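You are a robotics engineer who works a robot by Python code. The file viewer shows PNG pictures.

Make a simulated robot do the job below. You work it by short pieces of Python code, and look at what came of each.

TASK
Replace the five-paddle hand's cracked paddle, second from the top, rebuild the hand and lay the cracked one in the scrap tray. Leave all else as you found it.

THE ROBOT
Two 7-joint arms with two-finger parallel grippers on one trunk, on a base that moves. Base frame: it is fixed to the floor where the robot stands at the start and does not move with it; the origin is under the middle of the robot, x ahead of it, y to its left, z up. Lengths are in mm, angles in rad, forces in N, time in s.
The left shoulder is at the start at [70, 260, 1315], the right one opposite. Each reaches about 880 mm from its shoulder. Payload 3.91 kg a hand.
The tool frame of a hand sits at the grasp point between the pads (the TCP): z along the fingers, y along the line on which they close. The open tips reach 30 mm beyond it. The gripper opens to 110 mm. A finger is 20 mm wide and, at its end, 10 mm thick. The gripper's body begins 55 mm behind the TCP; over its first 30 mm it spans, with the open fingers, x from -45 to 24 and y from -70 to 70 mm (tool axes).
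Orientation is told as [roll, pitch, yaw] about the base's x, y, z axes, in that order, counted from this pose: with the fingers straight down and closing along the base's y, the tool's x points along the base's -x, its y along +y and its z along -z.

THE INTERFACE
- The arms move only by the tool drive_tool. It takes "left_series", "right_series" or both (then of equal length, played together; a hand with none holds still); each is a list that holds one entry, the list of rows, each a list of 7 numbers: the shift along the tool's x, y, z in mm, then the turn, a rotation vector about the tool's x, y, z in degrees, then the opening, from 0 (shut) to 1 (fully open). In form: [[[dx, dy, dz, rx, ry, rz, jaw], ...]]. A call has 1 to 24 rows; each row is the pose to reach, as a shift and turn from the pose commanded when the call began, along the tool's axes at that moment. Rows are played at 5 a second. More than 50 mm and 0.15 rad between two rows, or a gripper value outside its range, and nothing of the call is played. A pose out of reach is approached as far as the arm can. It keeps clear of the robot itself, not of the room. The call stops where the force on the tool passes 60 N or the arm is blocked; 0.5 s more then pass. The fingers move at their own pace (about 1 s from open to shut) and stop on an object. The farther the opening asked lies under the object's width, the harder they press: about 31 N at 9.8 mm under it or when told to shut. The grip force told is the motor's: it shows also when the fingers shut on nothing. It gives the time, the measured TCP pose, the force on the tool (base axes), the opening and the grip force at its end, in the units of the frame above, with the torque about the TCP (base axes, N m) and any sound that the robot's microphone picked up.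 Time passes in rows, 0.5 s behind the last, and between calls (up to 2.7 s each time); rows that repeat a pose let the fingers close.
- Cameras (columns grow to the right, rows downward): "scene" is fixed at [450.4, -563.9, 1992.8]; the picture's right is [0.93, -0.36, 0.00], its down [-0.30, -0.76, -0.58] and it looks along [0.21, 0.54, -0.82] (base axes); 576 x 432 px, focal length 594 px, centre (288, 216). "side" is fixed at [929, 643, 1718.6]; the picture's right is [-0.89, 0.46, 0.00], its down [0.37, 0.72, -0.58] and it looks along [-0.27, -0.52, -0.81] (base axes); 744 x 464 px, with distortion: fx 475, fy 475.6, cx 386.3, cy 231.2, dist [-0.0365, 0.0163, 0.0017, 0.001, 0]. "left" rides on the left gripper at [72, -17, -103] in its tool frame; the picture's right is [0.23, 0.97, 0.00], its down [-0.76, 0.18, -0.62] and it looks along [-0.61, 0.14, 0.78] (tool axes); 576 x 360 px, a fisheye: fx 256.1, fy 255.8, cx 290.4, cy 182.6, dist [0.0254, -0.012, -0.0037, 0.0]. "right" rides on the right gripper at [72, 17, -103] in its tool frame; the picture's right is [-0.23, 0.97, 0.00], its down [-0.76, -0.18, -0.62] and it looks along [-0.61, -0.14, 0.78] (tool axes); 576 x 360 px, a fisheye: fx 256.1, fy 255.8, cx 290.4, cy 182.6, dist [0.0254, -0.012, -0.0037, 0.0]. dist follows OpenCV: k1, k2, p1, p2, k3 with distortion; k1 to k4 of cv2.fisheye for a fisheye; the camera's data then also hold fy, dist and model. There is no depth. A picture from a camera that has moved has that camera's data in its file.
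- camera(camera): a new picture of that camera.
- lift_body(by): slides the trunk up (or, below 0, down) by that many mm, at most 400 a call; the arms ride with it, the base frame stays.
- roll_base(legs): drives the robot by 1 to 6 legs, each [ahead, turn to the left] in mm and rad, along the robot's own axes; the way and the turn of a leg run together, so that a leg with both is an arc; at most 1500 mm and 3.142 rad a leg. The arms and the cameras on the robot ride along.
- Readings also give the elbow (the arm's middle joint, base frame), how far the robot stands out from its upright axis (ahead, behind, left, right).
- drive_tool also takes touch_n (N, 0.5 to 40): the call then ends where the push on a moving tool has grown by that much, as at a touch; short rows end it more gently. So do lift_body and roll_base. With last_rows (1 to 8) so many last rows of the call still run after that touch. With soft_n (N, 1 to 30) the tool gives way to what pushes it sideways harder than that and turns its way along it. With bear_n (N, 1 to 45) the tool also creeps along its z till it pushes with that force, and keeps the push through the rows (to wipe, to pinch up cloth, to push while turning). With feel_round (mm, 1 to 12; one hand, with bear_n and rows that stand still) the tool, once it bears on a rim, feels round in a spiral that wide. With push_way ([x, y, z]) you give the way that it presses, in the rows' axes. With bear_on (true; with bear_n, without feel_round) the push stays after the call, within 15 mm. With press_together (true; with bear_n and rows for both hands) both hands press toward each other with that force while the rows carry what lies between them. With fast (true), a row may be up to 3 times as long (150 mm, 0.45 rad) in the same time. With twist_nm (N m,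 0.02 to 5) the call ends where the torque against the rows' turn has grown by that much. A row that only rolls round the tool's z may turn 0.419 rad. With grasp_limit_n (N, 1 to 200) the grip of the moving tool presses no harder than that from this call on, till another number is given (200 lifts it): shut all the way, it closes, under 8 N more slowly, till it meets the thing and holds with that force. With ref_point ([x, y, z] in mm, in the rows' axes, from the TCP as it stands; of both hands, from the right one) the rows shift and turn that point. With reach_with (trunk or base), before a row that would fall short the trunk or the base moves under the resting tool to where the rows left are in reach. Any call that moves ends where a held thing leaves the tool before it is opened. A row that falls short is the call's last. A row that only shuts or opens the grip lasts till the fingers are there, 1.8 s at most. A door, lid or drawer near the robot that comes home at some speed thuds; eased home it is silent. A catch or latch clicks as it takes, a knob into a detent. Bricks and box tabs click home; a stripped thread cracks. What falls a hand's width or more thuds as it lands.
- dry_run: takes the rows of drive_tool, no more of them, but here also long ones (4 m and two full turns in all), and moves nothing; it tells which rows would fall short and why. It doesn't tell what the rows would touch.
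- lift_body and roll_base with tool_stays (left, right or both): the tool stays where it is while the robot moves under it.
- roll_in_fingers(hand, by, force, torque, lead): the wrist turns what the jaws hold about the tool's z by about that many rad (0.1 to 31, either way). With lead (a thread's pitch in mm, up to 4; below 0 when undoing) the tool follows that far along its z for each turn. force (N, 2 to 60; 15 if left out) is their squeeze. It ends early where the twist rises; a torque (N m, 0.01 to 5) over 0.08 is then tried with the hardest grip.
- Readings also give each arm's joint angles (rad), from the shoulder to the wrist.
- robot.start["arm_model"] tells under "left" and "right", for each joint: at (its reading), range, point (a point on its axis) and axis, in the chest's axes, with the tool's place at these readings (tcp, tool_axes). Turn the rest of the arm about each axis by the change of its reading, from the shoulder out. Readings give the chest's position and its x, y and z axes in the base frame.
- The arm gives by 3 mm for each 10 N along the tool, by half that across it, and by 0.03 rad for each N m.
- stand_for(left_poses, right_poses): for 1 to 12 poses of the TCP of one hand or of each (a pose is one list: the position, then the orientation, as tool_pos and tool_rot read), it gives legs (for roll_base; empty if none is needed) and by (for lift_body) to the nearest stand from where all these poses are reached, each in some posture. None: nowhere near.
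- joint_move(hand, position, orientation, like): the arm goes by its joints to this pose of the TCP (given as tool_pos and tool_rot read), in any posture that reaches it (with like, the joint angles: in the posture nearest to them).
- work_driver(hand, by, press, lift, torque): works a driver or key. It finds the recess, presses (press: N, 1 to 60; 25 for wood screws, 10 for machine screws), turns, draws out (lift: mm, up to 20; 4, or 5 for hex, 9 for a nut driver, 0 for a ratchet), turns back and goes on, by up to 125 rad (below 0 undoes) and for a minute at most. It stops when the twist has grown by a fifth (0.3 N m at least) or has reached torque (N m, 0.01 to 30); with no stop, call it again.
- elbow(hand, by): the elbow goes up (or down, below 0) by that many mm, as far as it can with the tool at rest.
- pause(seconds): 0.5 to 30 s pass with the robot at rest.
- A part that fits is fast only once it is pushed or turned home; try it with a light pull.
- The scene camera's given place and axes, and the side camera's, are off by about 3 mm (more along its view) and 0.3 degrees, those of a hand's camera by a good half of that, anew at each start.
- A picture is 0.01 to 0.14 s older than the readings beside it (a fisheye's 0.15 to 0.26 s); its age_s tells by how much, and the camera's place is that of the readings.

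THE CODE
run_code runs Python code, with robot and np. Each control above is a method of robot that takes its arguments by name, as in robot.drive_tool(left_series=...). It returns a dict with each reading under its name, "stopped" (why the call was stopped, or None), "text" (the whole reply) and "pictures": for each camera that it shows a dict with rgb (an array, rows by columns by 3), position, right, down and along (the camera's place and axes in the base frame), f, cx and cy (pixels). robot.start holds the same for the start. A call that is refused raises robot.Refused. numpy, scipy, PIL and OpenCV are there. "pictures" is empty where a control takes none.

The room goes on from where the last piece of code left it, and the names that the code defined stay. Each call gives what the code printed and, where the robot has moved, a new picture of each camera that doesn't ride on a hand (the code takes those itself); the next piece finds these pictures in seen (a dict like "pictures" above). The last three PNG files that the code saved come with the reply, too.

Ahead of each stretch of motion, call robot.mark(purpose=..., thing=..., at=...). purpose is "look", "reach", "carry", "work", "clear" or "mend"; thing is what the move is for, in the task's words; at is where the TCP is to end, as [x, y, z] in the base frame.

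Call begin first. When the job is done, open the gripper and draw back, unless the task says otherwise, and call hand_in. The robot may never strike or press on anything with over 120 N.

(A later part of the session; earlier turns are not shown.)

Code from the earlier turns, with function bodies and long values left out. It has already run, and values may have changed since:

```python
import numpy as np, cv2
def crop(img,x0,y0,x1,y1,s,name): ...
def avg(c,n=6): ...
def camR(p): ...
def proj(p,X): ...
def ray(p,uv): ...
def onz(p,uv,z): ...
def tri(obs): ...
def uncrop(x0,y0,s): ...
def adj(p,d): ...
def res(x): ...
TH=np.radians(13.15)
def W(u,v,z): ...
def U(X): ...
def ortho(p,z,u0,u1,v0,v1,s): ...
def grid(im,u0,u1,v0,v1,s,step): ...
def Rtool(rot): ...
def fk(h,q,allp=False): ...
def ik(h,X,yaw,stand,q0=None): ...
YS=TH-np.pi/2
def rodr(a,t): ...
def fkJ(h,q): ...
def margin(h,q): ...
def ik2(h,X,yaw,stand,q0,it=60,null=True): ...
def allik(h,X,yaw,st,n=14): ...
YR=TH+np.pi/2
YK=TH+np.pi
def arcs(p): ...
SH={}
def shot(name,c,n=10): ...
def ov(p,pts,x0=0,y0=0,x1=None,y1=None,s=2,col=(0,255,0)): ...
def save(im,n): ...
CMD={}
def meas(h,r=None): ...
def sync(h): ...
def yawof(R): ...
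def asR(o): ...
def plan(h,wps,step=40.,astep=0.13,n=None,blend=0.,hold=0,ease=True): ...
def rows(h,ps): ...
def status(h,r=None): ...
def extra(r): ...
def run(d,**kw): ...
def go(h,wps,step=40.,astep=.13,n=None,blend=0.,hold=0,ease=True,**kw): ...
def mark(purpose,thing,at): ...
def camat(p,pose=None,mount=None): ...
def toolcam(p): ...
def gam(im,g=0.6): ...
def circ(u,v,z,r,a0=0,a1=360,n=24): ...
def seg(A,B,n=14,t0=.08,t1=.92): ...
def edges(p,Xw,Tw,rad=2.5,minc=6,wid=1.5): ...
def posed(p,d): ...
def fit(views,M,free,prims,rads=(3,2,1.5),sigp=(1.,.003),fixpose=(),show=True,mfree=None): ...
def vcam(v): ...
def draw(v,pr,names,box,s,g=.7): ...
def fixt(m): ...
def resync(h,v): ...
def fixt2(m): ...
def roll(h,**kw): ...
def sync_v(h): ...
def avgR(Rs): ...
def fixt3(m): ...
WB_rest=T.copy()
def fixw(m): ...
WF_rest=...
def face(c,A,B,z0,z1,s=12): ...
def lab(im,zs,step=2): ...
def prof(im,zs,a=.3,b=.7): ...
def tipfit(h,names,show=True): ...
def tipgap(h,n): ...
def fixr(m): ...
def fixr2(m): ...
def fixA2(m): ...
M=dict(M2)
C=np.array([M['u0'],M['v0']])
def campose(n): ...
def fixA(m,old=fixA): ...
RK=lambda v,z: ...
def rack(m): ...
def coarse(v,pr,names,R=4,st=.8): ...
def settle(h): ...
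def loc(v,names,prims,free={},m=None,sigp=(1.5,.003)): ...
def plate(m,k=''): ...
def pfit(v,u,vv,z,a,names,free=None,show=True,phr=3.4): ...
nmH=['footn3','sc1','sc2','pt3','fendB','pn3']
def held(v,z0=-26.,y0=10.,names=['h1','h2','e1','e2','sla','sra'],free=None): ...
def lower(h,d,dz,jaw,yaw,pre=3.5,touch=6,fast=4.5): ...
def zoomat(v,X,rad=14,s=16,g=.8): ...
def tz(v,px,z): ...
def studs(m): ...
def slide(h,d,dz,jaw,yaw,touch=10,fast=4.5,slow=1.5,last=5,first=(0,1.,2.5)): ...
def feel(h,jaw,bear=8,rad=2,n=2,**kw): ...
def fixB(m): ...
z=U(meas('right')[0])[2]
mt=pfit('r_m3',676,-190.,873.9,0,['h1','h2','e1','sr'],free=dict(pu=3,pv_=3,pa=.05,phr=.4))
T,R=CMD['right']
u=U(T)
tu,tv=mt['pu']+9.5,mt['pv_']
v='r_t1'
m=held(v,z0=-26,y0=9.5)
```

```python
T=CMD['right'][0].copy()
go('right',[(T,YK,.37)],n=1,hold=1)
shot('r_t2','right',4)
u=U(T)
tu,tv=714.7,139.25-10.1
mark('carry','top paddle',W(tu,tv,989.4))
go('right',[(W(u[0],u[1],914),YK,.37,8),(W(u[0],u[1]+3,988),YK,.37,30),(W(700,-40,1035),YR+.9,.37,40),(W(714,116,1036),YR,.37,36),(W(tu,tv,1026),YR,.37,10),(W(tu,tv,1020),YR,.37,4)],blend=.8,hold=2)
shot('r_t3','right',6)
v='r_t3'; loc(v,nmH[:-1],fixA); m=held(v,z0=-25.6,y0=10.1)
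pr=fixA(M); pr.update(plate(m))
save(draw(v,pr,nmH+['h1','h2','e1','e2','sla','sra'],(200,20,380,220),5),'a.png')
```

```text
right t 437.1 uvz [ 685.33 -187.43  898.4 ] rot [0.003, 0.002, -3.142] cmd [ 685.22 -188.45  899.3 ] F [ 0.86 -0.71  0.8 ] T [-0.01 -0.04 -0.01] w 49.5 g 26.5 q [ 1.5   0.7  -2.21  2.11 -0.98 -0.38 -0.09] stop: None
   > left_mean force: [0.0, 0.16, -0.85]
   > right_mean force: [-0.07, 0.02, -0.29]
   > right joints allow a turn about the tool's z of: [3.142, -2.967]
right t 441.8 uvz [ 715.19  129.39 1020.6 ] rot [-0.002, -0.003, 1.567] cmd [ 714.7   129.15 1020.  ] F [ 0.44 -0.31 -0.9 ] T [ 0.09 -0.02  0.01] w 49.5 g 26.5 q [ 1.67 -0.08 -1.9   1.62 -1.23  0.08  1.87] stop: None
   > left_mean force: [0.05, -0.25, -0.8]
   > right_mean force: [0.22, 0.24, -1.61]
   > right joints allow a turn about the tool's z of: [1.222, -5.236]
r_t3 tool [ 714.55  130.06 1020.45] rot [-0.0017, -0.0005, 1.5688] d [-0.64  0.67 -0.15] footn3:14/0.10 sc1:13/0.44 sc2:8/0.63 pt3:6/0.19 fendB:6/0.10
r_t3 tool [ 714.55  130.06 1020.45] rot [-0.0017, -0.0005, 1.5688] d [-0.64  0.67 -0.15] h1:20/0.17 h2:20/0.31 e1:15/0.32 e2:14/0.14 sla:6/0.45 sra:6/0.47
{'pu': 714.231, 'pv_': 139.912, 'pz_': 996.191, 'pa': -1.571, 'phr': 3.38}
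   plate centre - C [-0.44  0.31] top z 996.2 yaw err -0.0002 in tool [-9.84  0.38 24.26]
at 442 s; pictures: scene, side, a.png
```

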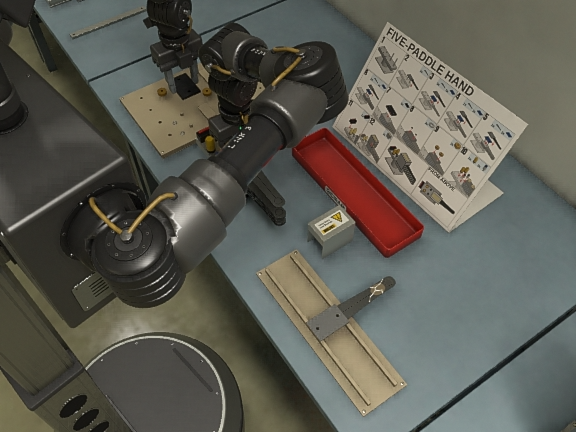

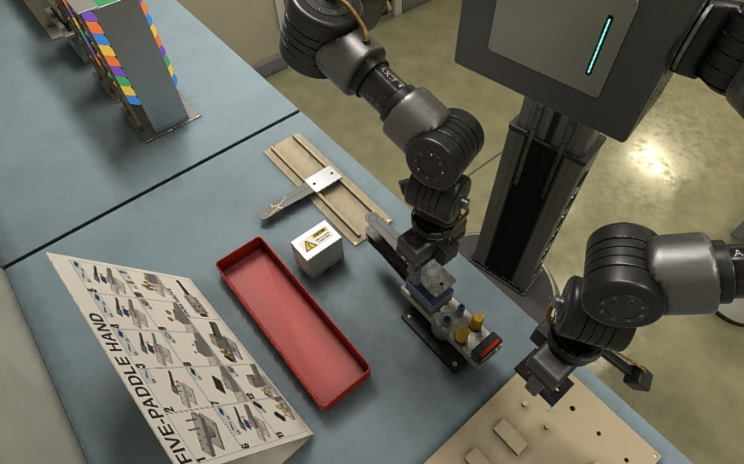

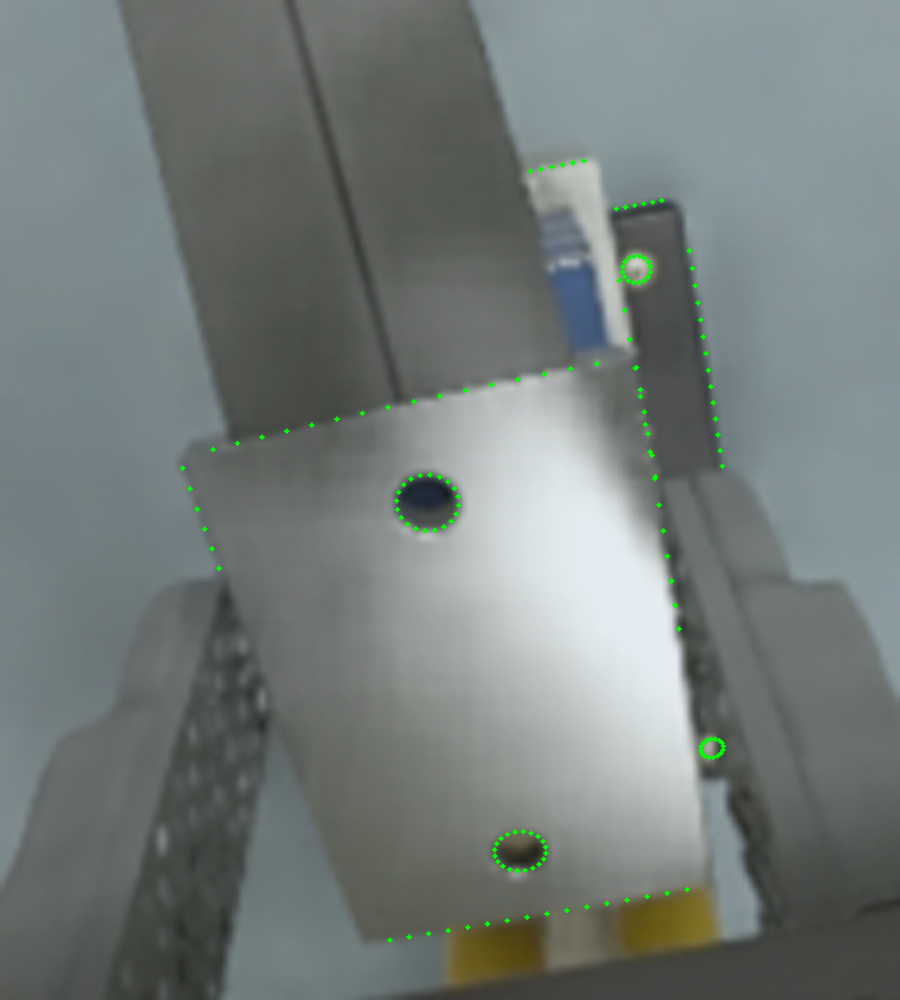

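```python
r=lower('right',(.1,-.4),31.8,.37,YR,touch=6)
z=U(meas('right')[0])[2]
if 991<z<1017:
    r=feel('right',.37,bear=8)
shot('r_t4','right',6); shot('sd_t4','side',4)
crop(gam(SH['r_t4']['rgb'],.7),120,0,470,230,4,'a.png')
```

```text
right t 444.6 uvz [ 716.7   129.24 1003.2 ] rot [-0.002, -0.001, 1.569] cmd [714.8  128.75 986.19] F [-0.3  -0.85 -1.8 ] T [ 0.    0.01 -0.01] w 49.5 g 26.4 q [ 1.64 -0.09 -1.93  1.6  -1.2   0.06  1.85] stop: stopped in row 11 (right hand): the force on the tool changed by as much as was asked; the commanded pose now lies on the row's line, as far along as the tool got
   > right joints allow a turn about the tool's z of: [1.222, -5.061]
   > stopped in row 11 (right hand): the force on the tool changed by as much as was asked; the commanded pose now lies on the row's line, as far along as the tool got
right t 449.8 uvz [715.84 128.21 989.3 ] rot [0.004, -0.007, 1.568] cmd [715.84 128.21 989.3 ] F [-0.39  0.09 -1.6 ] T [-0.   -0.01 -0.01] w 49.5 g 26.6 q [ 1.61 -0.08 -1.94  1.58 -1.19  0.04  1.84] stop: stopped in row 2 (right hand): it sank and bears again, or is held from two sides; the commanded pose is now the measured one
   > left_mean force: [0.0, -0.06, -0.81]
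   > right_mean force: [0.1, -0.16, 3.95]
   > right joints allow a turn about the tool's z of: [1.222, -5.061]
   > the right tool went since the first touch: [0.0, -0.5, -14.4]
   > stopped in row 2 (right hand): it sank and bears again, or is held from two sides; the commanded pose is now the measured one
at 450 s; pictures: scene, side, a.png
```

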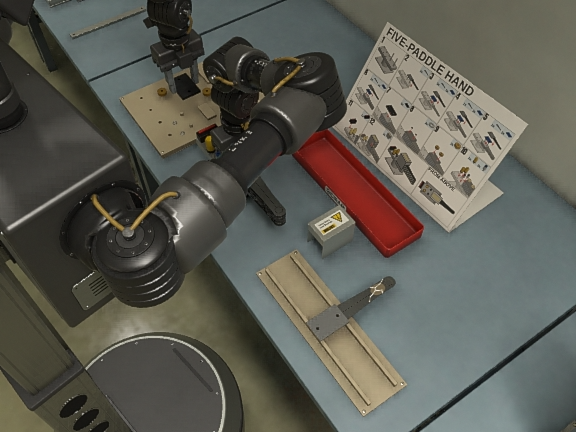

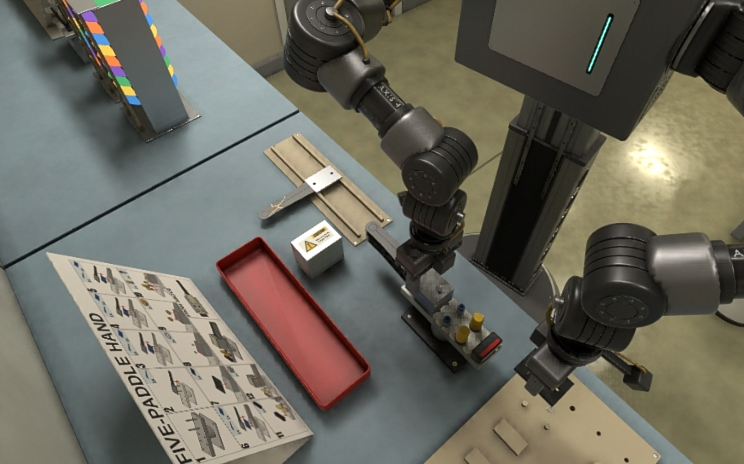

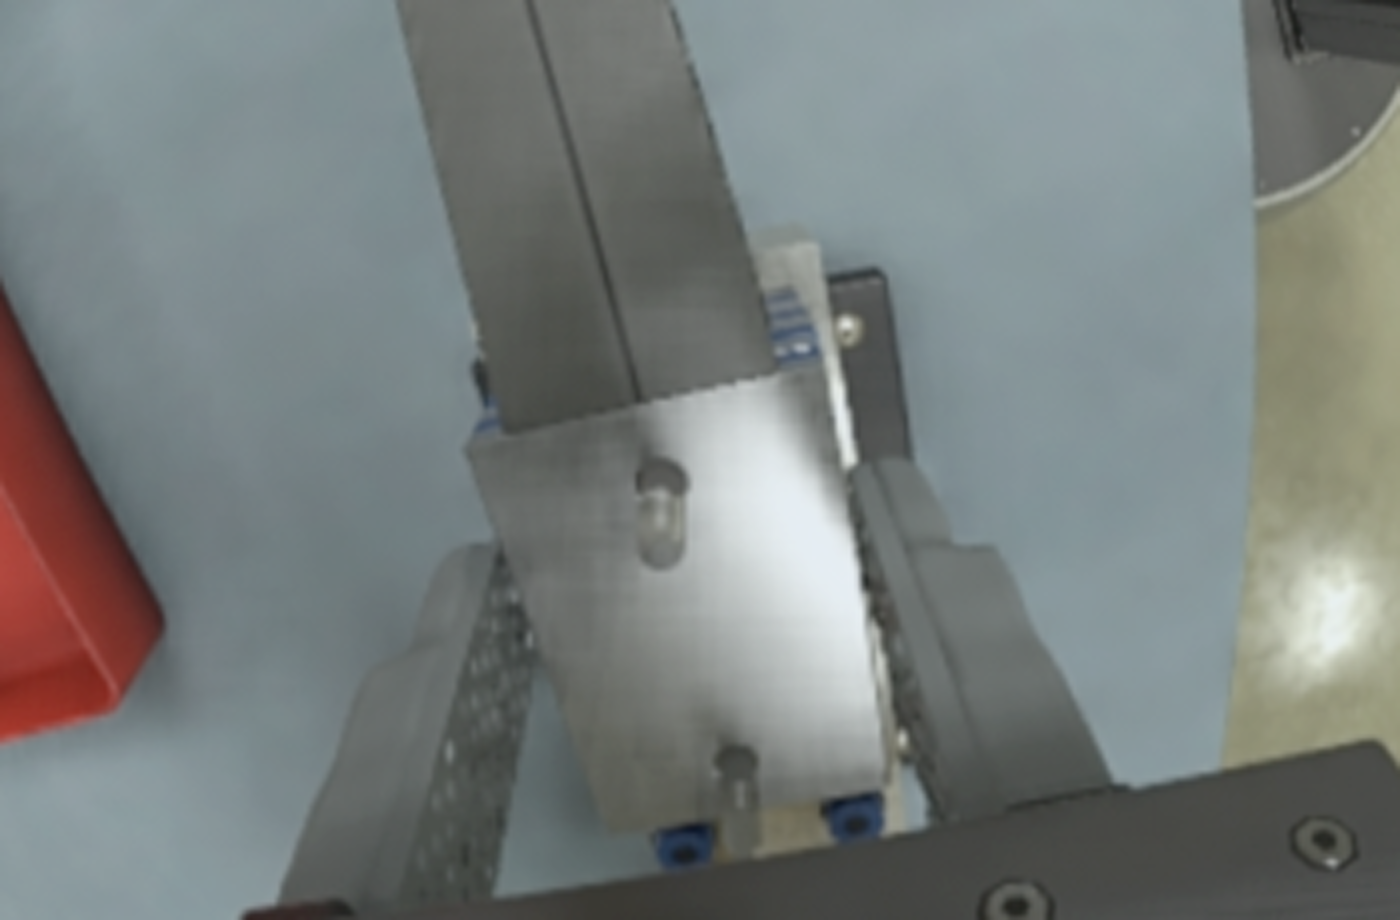

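```python
sync('right'); T,R=CMD['right']; u=U(T)
mark('clear','top paddle',W(805,-95,1020))
run({'right':[(T,R,.51)]*2})
pR=plan('right',[(W(u[0],u[1],1008),YR,.51,12),(W(718,112,1034),YR,.53,25),(W(770,-20,1036),YR+.9,.6,40),(W(805,-95,1020),YK,.66,30)],blend=.8)
print(len(pR), U(CMD['left'][0]),U(meas('left')[0]))
pL=plan('left',[(W(714,175,1038),YS,.39,36),(W(C[0],C[1],1029),YS,.39,14),(W(C[0],C[1],1022.5),YS,.39,4)],blend=.8,hold=2)
print(len(pL))
mark('carry','clamp plate',W(C[0],C[1],996.2))
k=24-len(pL)
run({'right':pR,'left':[(CMD['left'][0],CMD['left'][1],.39)]*min(k,8)+pL})
shot('l_d1','left',6); shot('r_d1','right',4); shot('sd_d1','side',4)
save(np.hstack([cv2.resize(gam(SH[v]['rgb'],.7)[0:230,150:430],None,fx=2.2,fy=2.2,interpolation=cv2.INTER_CUBIC) for v in ['l_c3','l_c4','l_d1']]),'a.png')
crop(gam(SH['r_d1']['rgb'],.7),0,0,576,360,2,'b.png')
```

```text
right t 450.7 uvz [715.63 127.74 989.  ] rot [0.003, -0.009, 1.568] cmd [715.84 128.21 989.3 ] F [-0.52  0.43  0.3 ] T [-0.02 -0.01  0.01] w 56.6 g 0.0 q [ 1.61 -0.08 -1.94  1.58 -1.19  0.03  1.84] stop: None
   > left_mean force: [0.09, -0.19, -0.73]
   > right_mean force: [0.31, 0.07, -0.25]
   > right joints allow a turn about the tool's z of: [1.222, -5.061]
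16 [ 714.  385. 1036.] [ 715.84  385.35 1036.5 ]
14
right t 455.2 uvz [ 805.45  -93.49 1019.2 ] rot [0.005, 0.006, -3.144] cmd [ 805.  -95. 1020.] F [ 0.42 -0.41 -0.1 ] T [-0.01 -0.01  0.01] w 72.7 g 0.0 q [ 1.81  0.42 -2.2   1.82 -1.01  0.09 -0.05] stop: None
left t 455.2 uvz [ 715.97  139.78 1023.6 ] rot [-0.004, 0.003, -1.573] cmd [ 714.67  139.61 1022.5 ] F [ 0.63  0.06 -1.  ] T [ 0.01  0.01 -0.03] w 49.3 g 19.1 q [ 1.68  0.06 -1.92  1.75 -1.22  0.05  1.51] stop: None
   > left_mean force: [0.04, -0.26, -1.08]
   > right_mean force: [0.3, -0.18, 0.58]
   > left joints allow a turn about the tool's z of: [4.712, -1.396]
   > right joints allow a turn about the tool's z of: [3.142, -2.967]
at 455 s; pictures: scene, side, a.png, b.png
```

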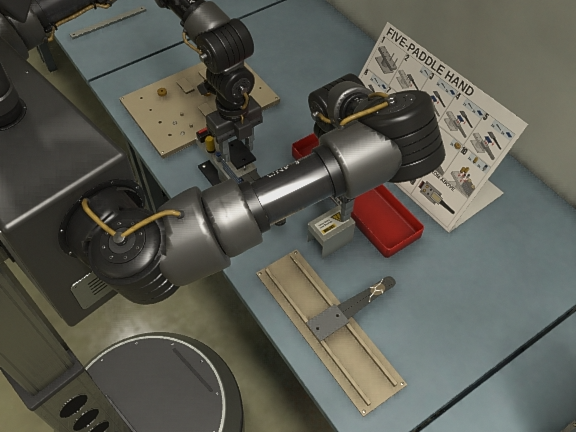

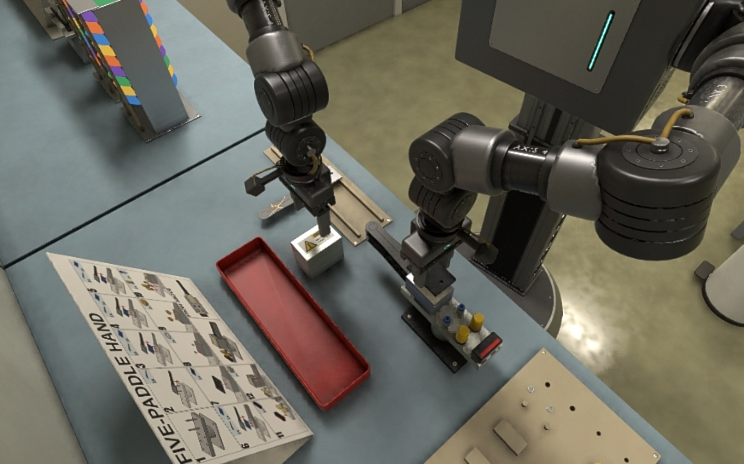

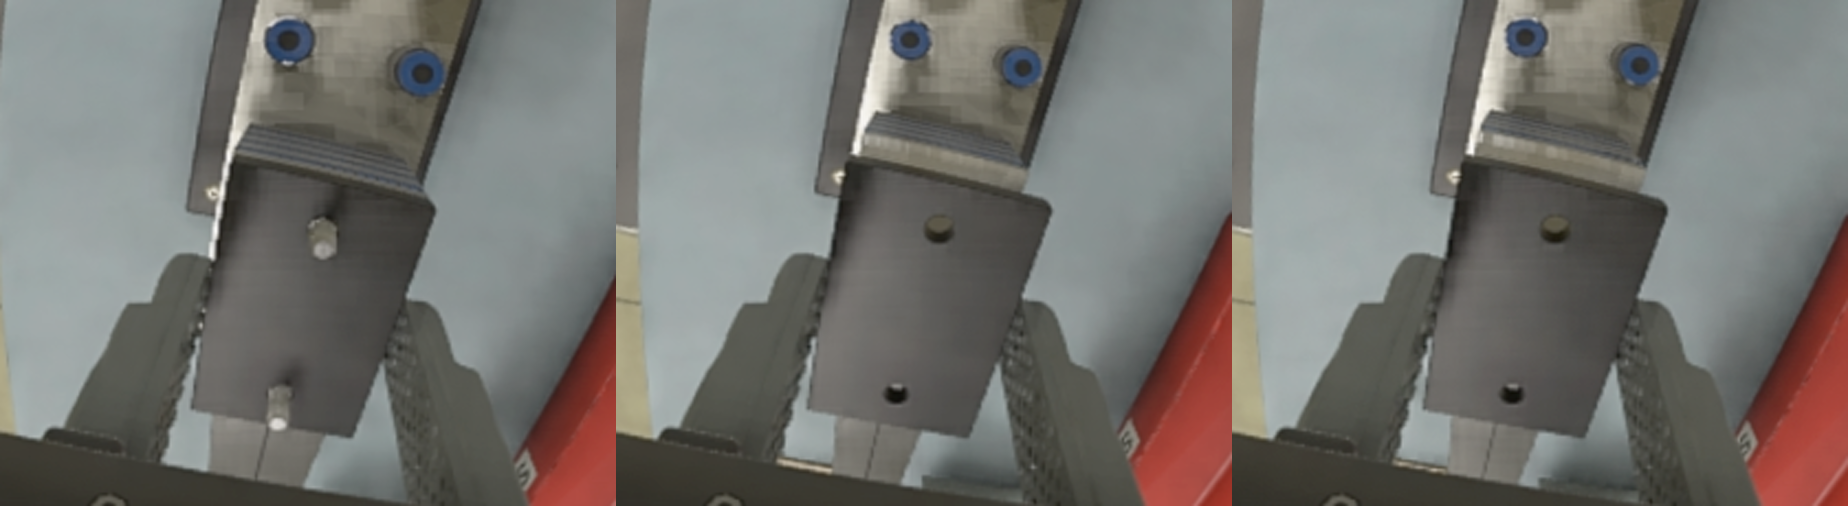

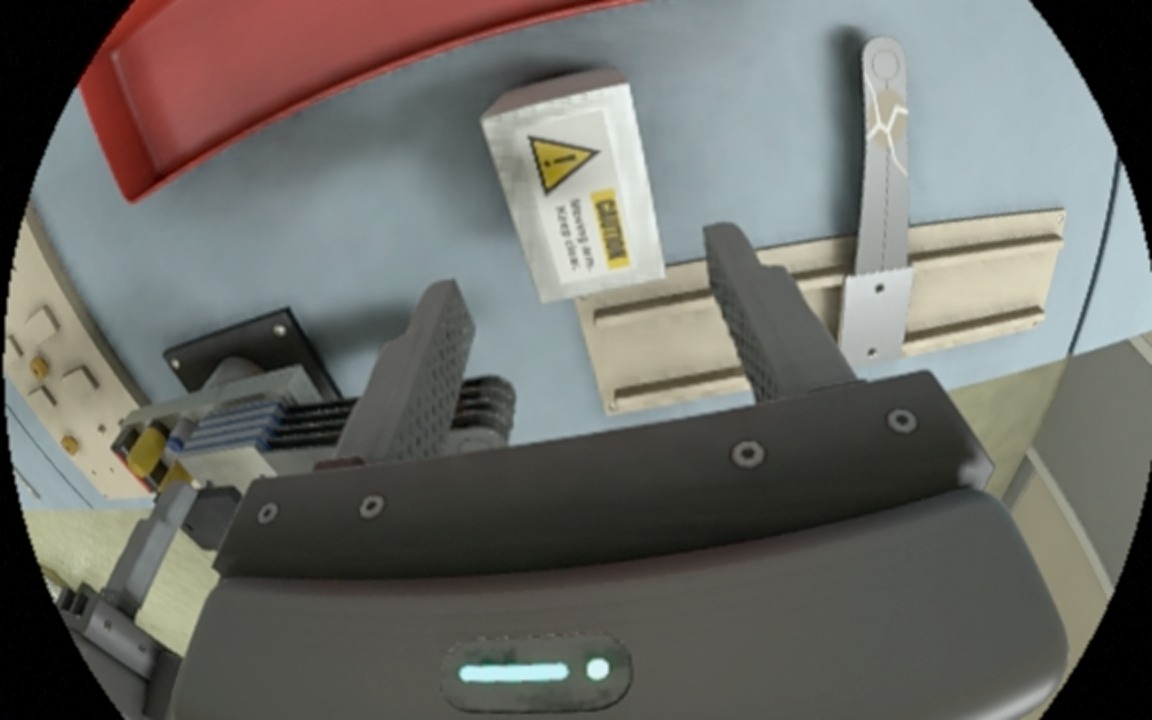

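```python
nmL=['bin','bif','footn2','footf2','pf2','sc1']
for v in ['l_c3','l_c4','l_d1']:
    loc(v,nmL[:-1],fixA)
save(np.hstack([draw(v,fixA(M),nmL,(200,0,390,210),3) for v in ['l_c3','l_c4','l_d1']]),'a.png')
# has the plate moved in the grip?
for a in ['l_c3','l_c4']:
    A=cv2.cvtColor(SH[a]['rgb'],cv2.COLOR_RGB2GRAY).astype(np.float32); B=cv2.cvtColor(SH['l_d1']['rgb'],cv2.COLOR_RGB2GRAY).astype(np.float32)
    for box in [(335,85,355,110),(230,175,255,195),(300,185,320,205)]:
        x0,y0,x1,y1=box
        try:
            cc,wm=cv2.findTransformECC(A[y0:y1,x0:x1],B[y0:y1,x0:x1],np.eye(2,3,dtype=np.float32),cv2.MOTION_TRANSLATION,(3,100,1e-5),None,1); print(a,box,round(cc,3),wm[:,2])
        except Exception as e: print('x')
```

```text
l_c3 tool [714.91 139.74 996.06] rot [-0.0003, 0.0029, -1.5718] d [-1.12  0.17 -0.04] bin:20/0.19 bif:20/0.16 footn2:16/0.15 footf2:10/0.10 pf2:8/0.17
l_c4 tool [ 714.22  140.43 1025.32] rot [0.0002, 0.0026, -1.5699] d [-1.45 -0.24 -1.68] bin:20/0.13 bif:20/0.08 footn2:16/0.11 footf2:10/0.10 pf2:8/0.07
l_d1 tool [ 714.46  139.55 1022.58] rot [-0.0, 0.003, -1.5713] d [-1.51 -0.23 -1.02] bin:20/0.09 bif:20/0.10 footn2:16/0.15 footf2:10/0.07 pf2:8/0.07
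l_c3 (335, 85, 355, 110) 0.967 [-0.16  0.62]
l_c3 (230, 175, 255, 195) 0.961 [ 0.09 -0.17]
l_c3 (300, 185, 320, 205) 0.951 [-0.16 -0.15]
l_c4 (335, 85, 355, 110) 0.995 [-0.15 -0.02]
l_c4 (230, 175, 255, 195) 0.994 [-0.02 -0.08]
l_c4 (300, 185, 320, 205) 0.984 [-0.24  0.02]
at 455 s; pictures: a.png
```

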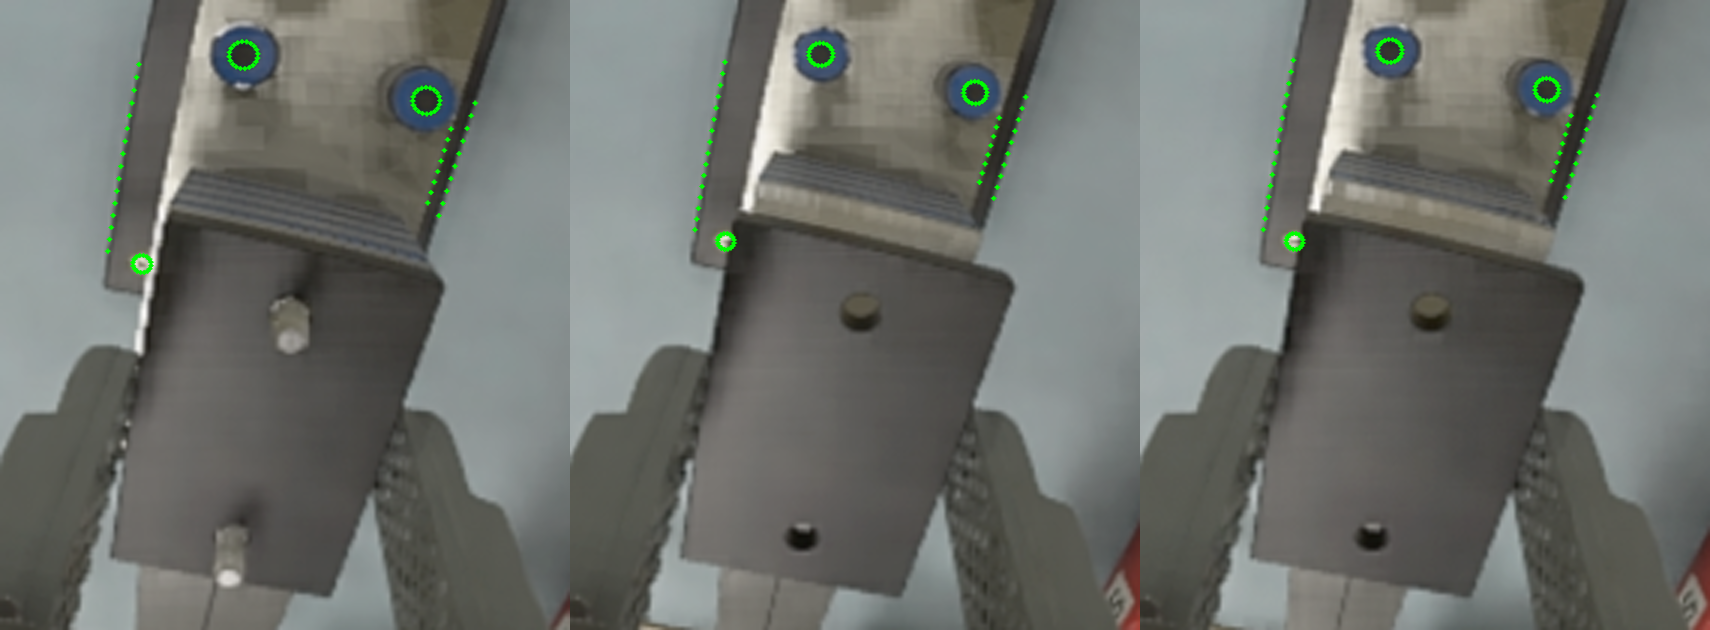

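```python
r=lower('left',(.3,.1),26.5,.39,YS,touch=6)
z=U(meas('left')[0])[2]
if 998.5<z<1020:
    r=feel('left',.39,bear=8)
shot('l_d2','left',6); shot('r_d2','right',4); shot('sd_d2','side',4)
loc('l_d2',nmL[:-1],fixA)
save(np.hstack([draw(v,fixA(M),[],(200,0,390,210),4) for v in ['l_c3','l_d2']]),'a.png')
crop(gam(SH['r_d2']['rgb'],.7),40,160,280,300,5,'b.png')
```

```text
left t 458.0 uvz [ 715.92  140.   1004.7 ] rot [-0.004, 0.001, -1.574] cmd [714.97 139.71 993.99] F [-1.29  0.2  -0.6 ] T [-0.01  0.03  0.02] w 49.3 g 19.1 q [ 1.64  0.05 -1.94  1.72 -1.21  0.02  1.49] stop: stopped in row 11 (left hand): the force on the tool changed by as much as was asked; the commanded pose now lies on the row's line, as far along as the tool got
   > left joints allow a turn about the tool's z of: [4.712, -1.571]
   > stopped in row 11 (left hand): the force on the tool changed by as much as was asked; the commanded pose now lies on the row's line, as far along as the tool got
left t 475.5 uvz [715.38 140.33 996.7 ] rot [-0.003, -0.001, -1.55] cmd [715.38 140.33 996.7 ] F [ 4.61 -0.05  5.9 ] T [ 0.   -0.03 -0.37] w 49.5 g 19.3 q [ 1.6   0.06 -1.92  1.71 -1.23 -0.01  1.5 ] stop: None
   > left_mean force: [-3.19, -1.22, 6.84]
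   > right_mean force: [0.04, -0.02, 0.01]
   > left joints allow a turn about the tool's z of: [4.712, -1.571]
   > the left tool went since the first touch: [-0.4, -0.3, -0.3]
l_d2 tool [714.67 140.02 995.75] rot [-0.0007, -0.0013, -1.5523] d [-0.71 -0.3  -0.95] bin:20/0.19 bif:20/0.19 footn2:16/0.10 footf2:10/0.10 pf2:8/0.09
at 475 s; pictures: scene, side, a.png, b.png
```

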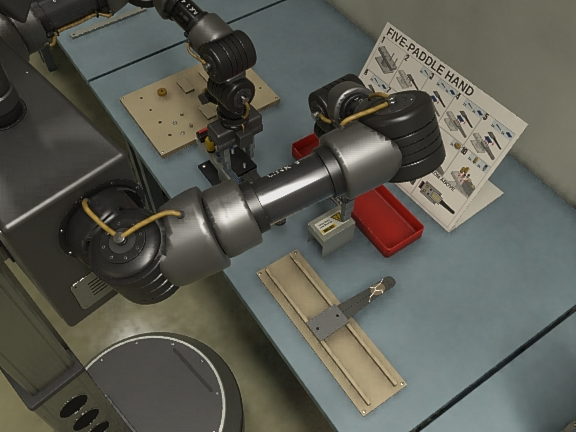

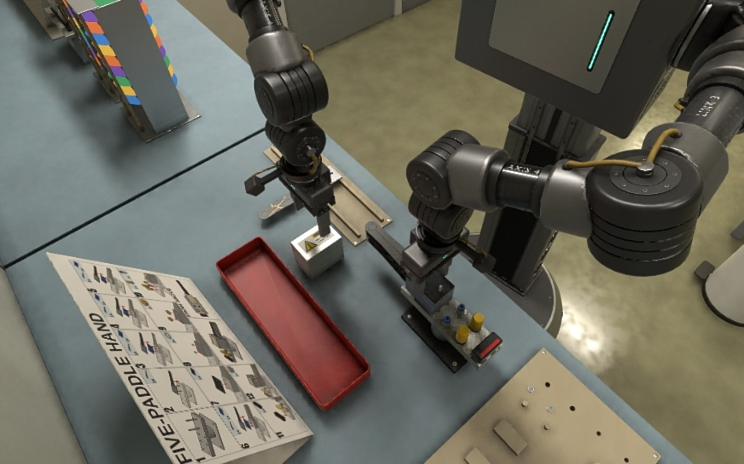

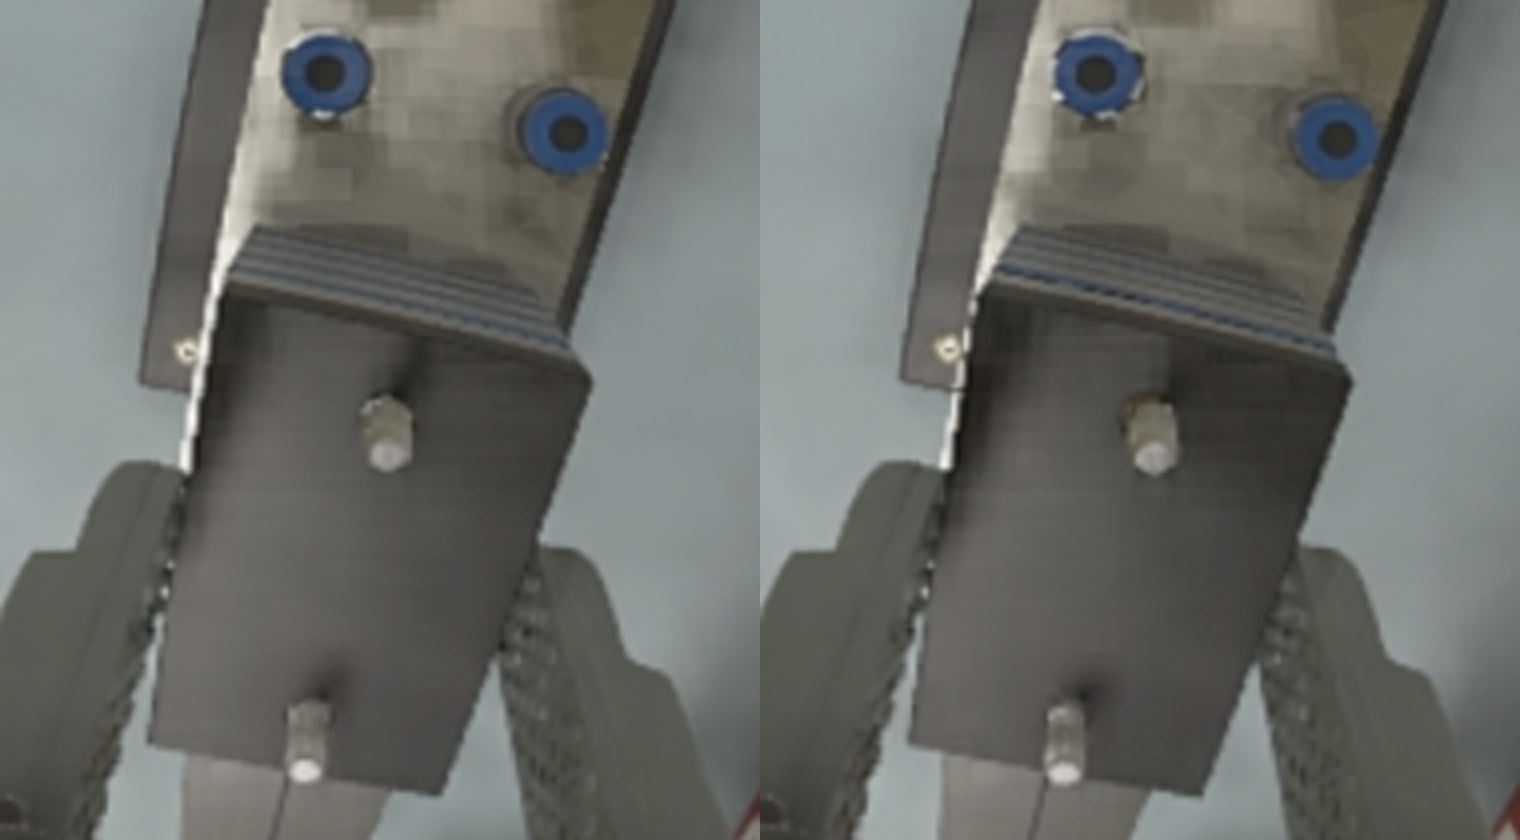

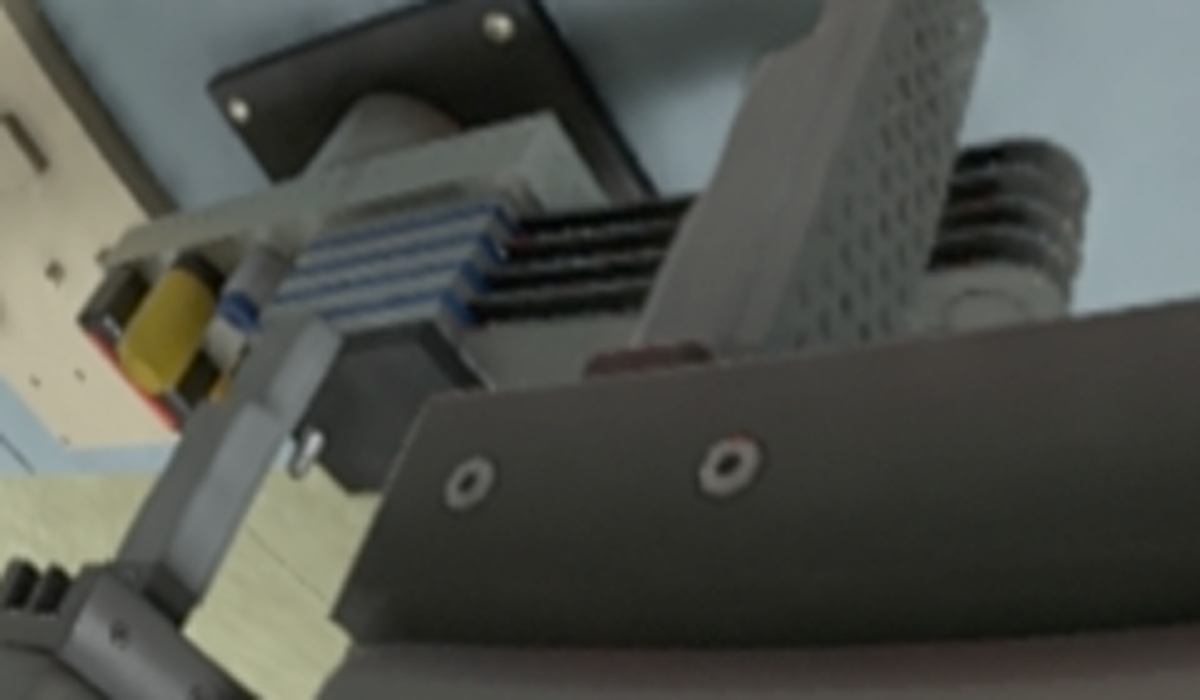

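```python
r=settle('left'); extra(r)
```

```text
left t 476.0 uvz [715.38 140.33 996.7 ] rot [-0.001, -0.001, -1.55] cmd [715.38 140.33 996.7 ] F [ 4.28 -0.59  7.3 ] T [ 0.02  0.01 -0.39] w 49.5 g 19.4 q [ 1.6   0.06 -1.92  1.71 -1.23 -0.02  1.5 ] stop: None
   > left_mean force: [4.57, 0.58, 6.81]
   > right_mean force: [-0.1, 0.15, 0.04]
at 476 s; pictures: scene, side
```

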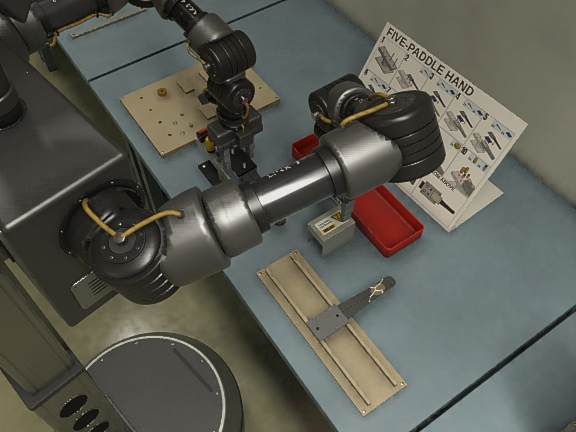

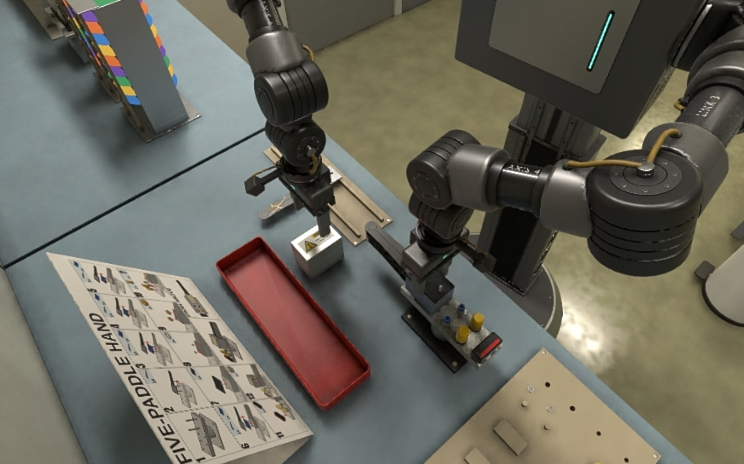

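```python
T,R=meas('left'); u=U(T)
CMD['left']=(W(u[0]-.65,u[1],u[2]-2.2),asR(TH-1.538))
p=W(715.6,139.9,996.7)
mark('clear','clamp plate',W(715.6,139.9,1025))
run({'left':[(p,asR(YS),.39),(p,asR(YS),.39),(p,asR(YS),.5),(p,asR(YS),.5)]})
T,R=meas('left'); CMD['left']=((T+p)/2,avgR([R,asR(YS)]) if False else R)
print(list(SH))
print(U(WB_rest),U(WF_rest))
```

```text
left t 477.2 uvz [712.27 139.31 996.2 ] rot [-0.007, 0.004, -1.568] cmd [715.6 139.9 996.7] F [-0.22 -0.05  0.2 ] T [-0.01 -0.01  0.  ] w 55.4 g 0.2 q [ 1.61  0.05 -1.92  1.71 -1.23 -0.01  1.48] stop: None
   > left_mean force: [0.91, 0.22, 0.0]
   > right_mean force: [0.16, 0.01, -0.05]
   > left joints allow a turn about the tool's z of: [4.712, -1.571]
['left1', 'right1', 'r_cov1', 'r_cov2', 'r_cov3', 'sd3', 'sc3', 'r_cov4', 'sd4', 'sc4', 'r_cov5', 'r_cov6', 'sd5', 'sc5', 'l_n0', 'l_n1', 'r_n1', 'l_n2', 'r_n2', 'l_n3', 'l_n4', 'r_n4', 'l_n5', 'r_n5', 'l_n6', 'r_n6', 'sd6', 'l_n7', 'l_n8', 'l_f1', 'l_f2', 'l_f3', 'l_f4', 'r_f4', 'l_f5', 'r_f5', 'sd7', 'l_f6', 'l_w1', 'l_w2', 'l_w3', 'r_w3', 'l_w4', 'l_w5', 'r_w5', 'l_w6', 'l_w7', 'l_x1', 'l_x2', 'l_x3', 'l_x4', 'l_x5', 'l_x6', 'l_x7', 'l_x8', 'l_c1', 'l_c2', 'r_c2', 'l_c3', 'l_c4', 'r_c4', 'r_p1', 'l_c5', 'r_p2', 'sd8', 'r_p3', 'sd9', 'r_p4', 'sd10', 'sc10', 'r_p5', 'sd11', 'r_p6', 'r_p7', 'r_s1', 'l_c6', 'r_s2', 'r_s3', 'r_s4', 'r_s5', 'sd12', 'r_s6', 'r_s7', 'r_s8', 'r_k1', 'r_k2', 'r_k3', 'sd13', 'sc13', 'r_k4', 'r_k5', 'sc_n1', 'sd_n1', 'r_n3', 'sd_n4', 'sd_n5', 'sd_n6', 'r_n7', 'sd_n7', 'r_n8', 'sd_n8', 'r_m1', 'r_m2', 'r_m3', 'r_m4', 'sd_m4', 'r_m5', 'sd_m5', 'r_m6', 'sd_m6', 'r_t1', 'r_t2', 'r_t3', 'r_t4', 'sd_t4', 'l_d1', 'r_d1', 'sd_d1', 'l_d2', 'r_d2', 'sd_d2']
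[685.19 425.17 896.  ] [685.05 382.38 895.8 ]
at 477 s; pictures: scene, side
```

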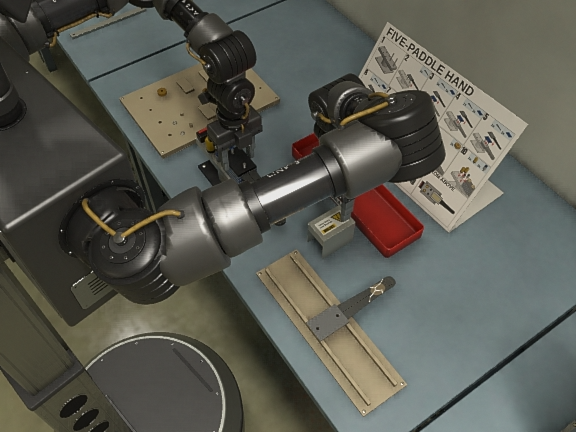

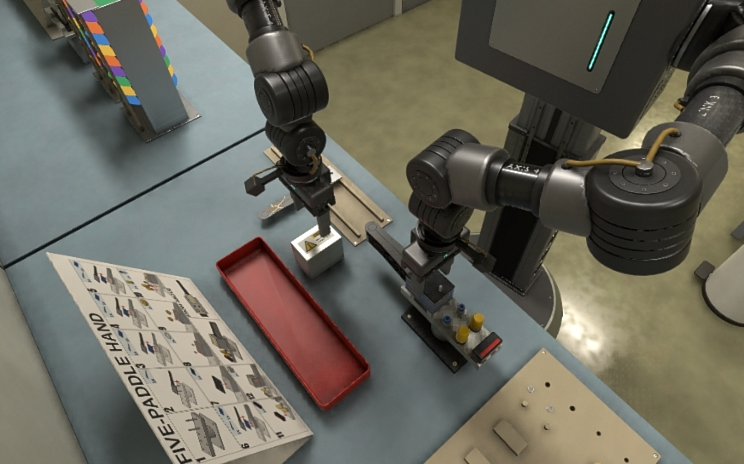

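```python
sync('left')
wb=U(WB_rest)
mark('reach','rear washer',W(wb[0],wb[1],896))
go('left',[(W(715,139.6,1003),YS,.5,7),(W(714.5,142,1024),YS,.5,18),(W(706,260,1034),YS,.3,38),(W(690,400,985),YS,.18,36),(W(wb[0],wb[1],930),YS,.18,26),(W(wb[0],wb[1],910),YS,.18,12),(W(wb[0],wb[1],905),YS,.18,4)],blend=.8,hold=2)
shot('l_e1','left',8)
ims=[cv2.resize(gam(SH[v]['rgb'],.7)[80:220,220:360],None,fx=3.2,fy=3.2,interpolation=cv2.INTER_CUBIC) for v in ['l_w3','l_w4','l_w5','l_w6','l_w7','l_x6','l_x7','l_x8']]
save(np.vstack([np.hstack(ims[:4]),np.hstack(ims[4:])]),'a.png')
print([(v,campose(v),SH[v]['read']['left_grip_width']) for v in ['l_w3','l_w4','l_w5','l_w6','l_w7','l_x6','l_x7','l_x8']])
crop(gam(SH['l_e1']['rgb'],.7),180,40,400,230,6,'b.png')
```

```text
left t 480.9 uvz [687.33 426.41 903.6 ] rot [0.003, -0.005, -1.571] cmd [685.19 425.17 905.  ] F [ 0.82  0.01 -0.3 ] T [-0.01 -0.01  0.  ] w 20.5 g 0.0 q [ 1.51  0.7  -2.12  1.73 -0.98 -0.14  0.84] stop: None
   > left_mean force: [-0.13, 0.01, -0.13]
   > right_mean force: [-0.05, 0.28, -0.08]
   > left joints allow a turn about the tool's z of: [3.84, -2.269]
[('l_w3', array([ 710.46,  167.73, 1001.73]), 20.1), ('l_w4', array([ 712.25,  166.59, 1001.63]), 10.7), ('l_w5', array([ 713.15,  166.07, 1024.93]), 10.7), ('l_w6', array([684.09, 425.38, 895.63]), 10.7), ('l_w7', array([685.26, 426.03, 916.33]), 19.7), ('l_x6', array([ 711.56,  114.9 , 1024.12]), 10.5), ('l_x7', array([682.37, 381.64, 896.52]), 10.6), ('l_x8', array([682.75, 380.62, 915.72]), 19.4)]
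at 481 s; pictures: scene, side, a.png, b.png
```

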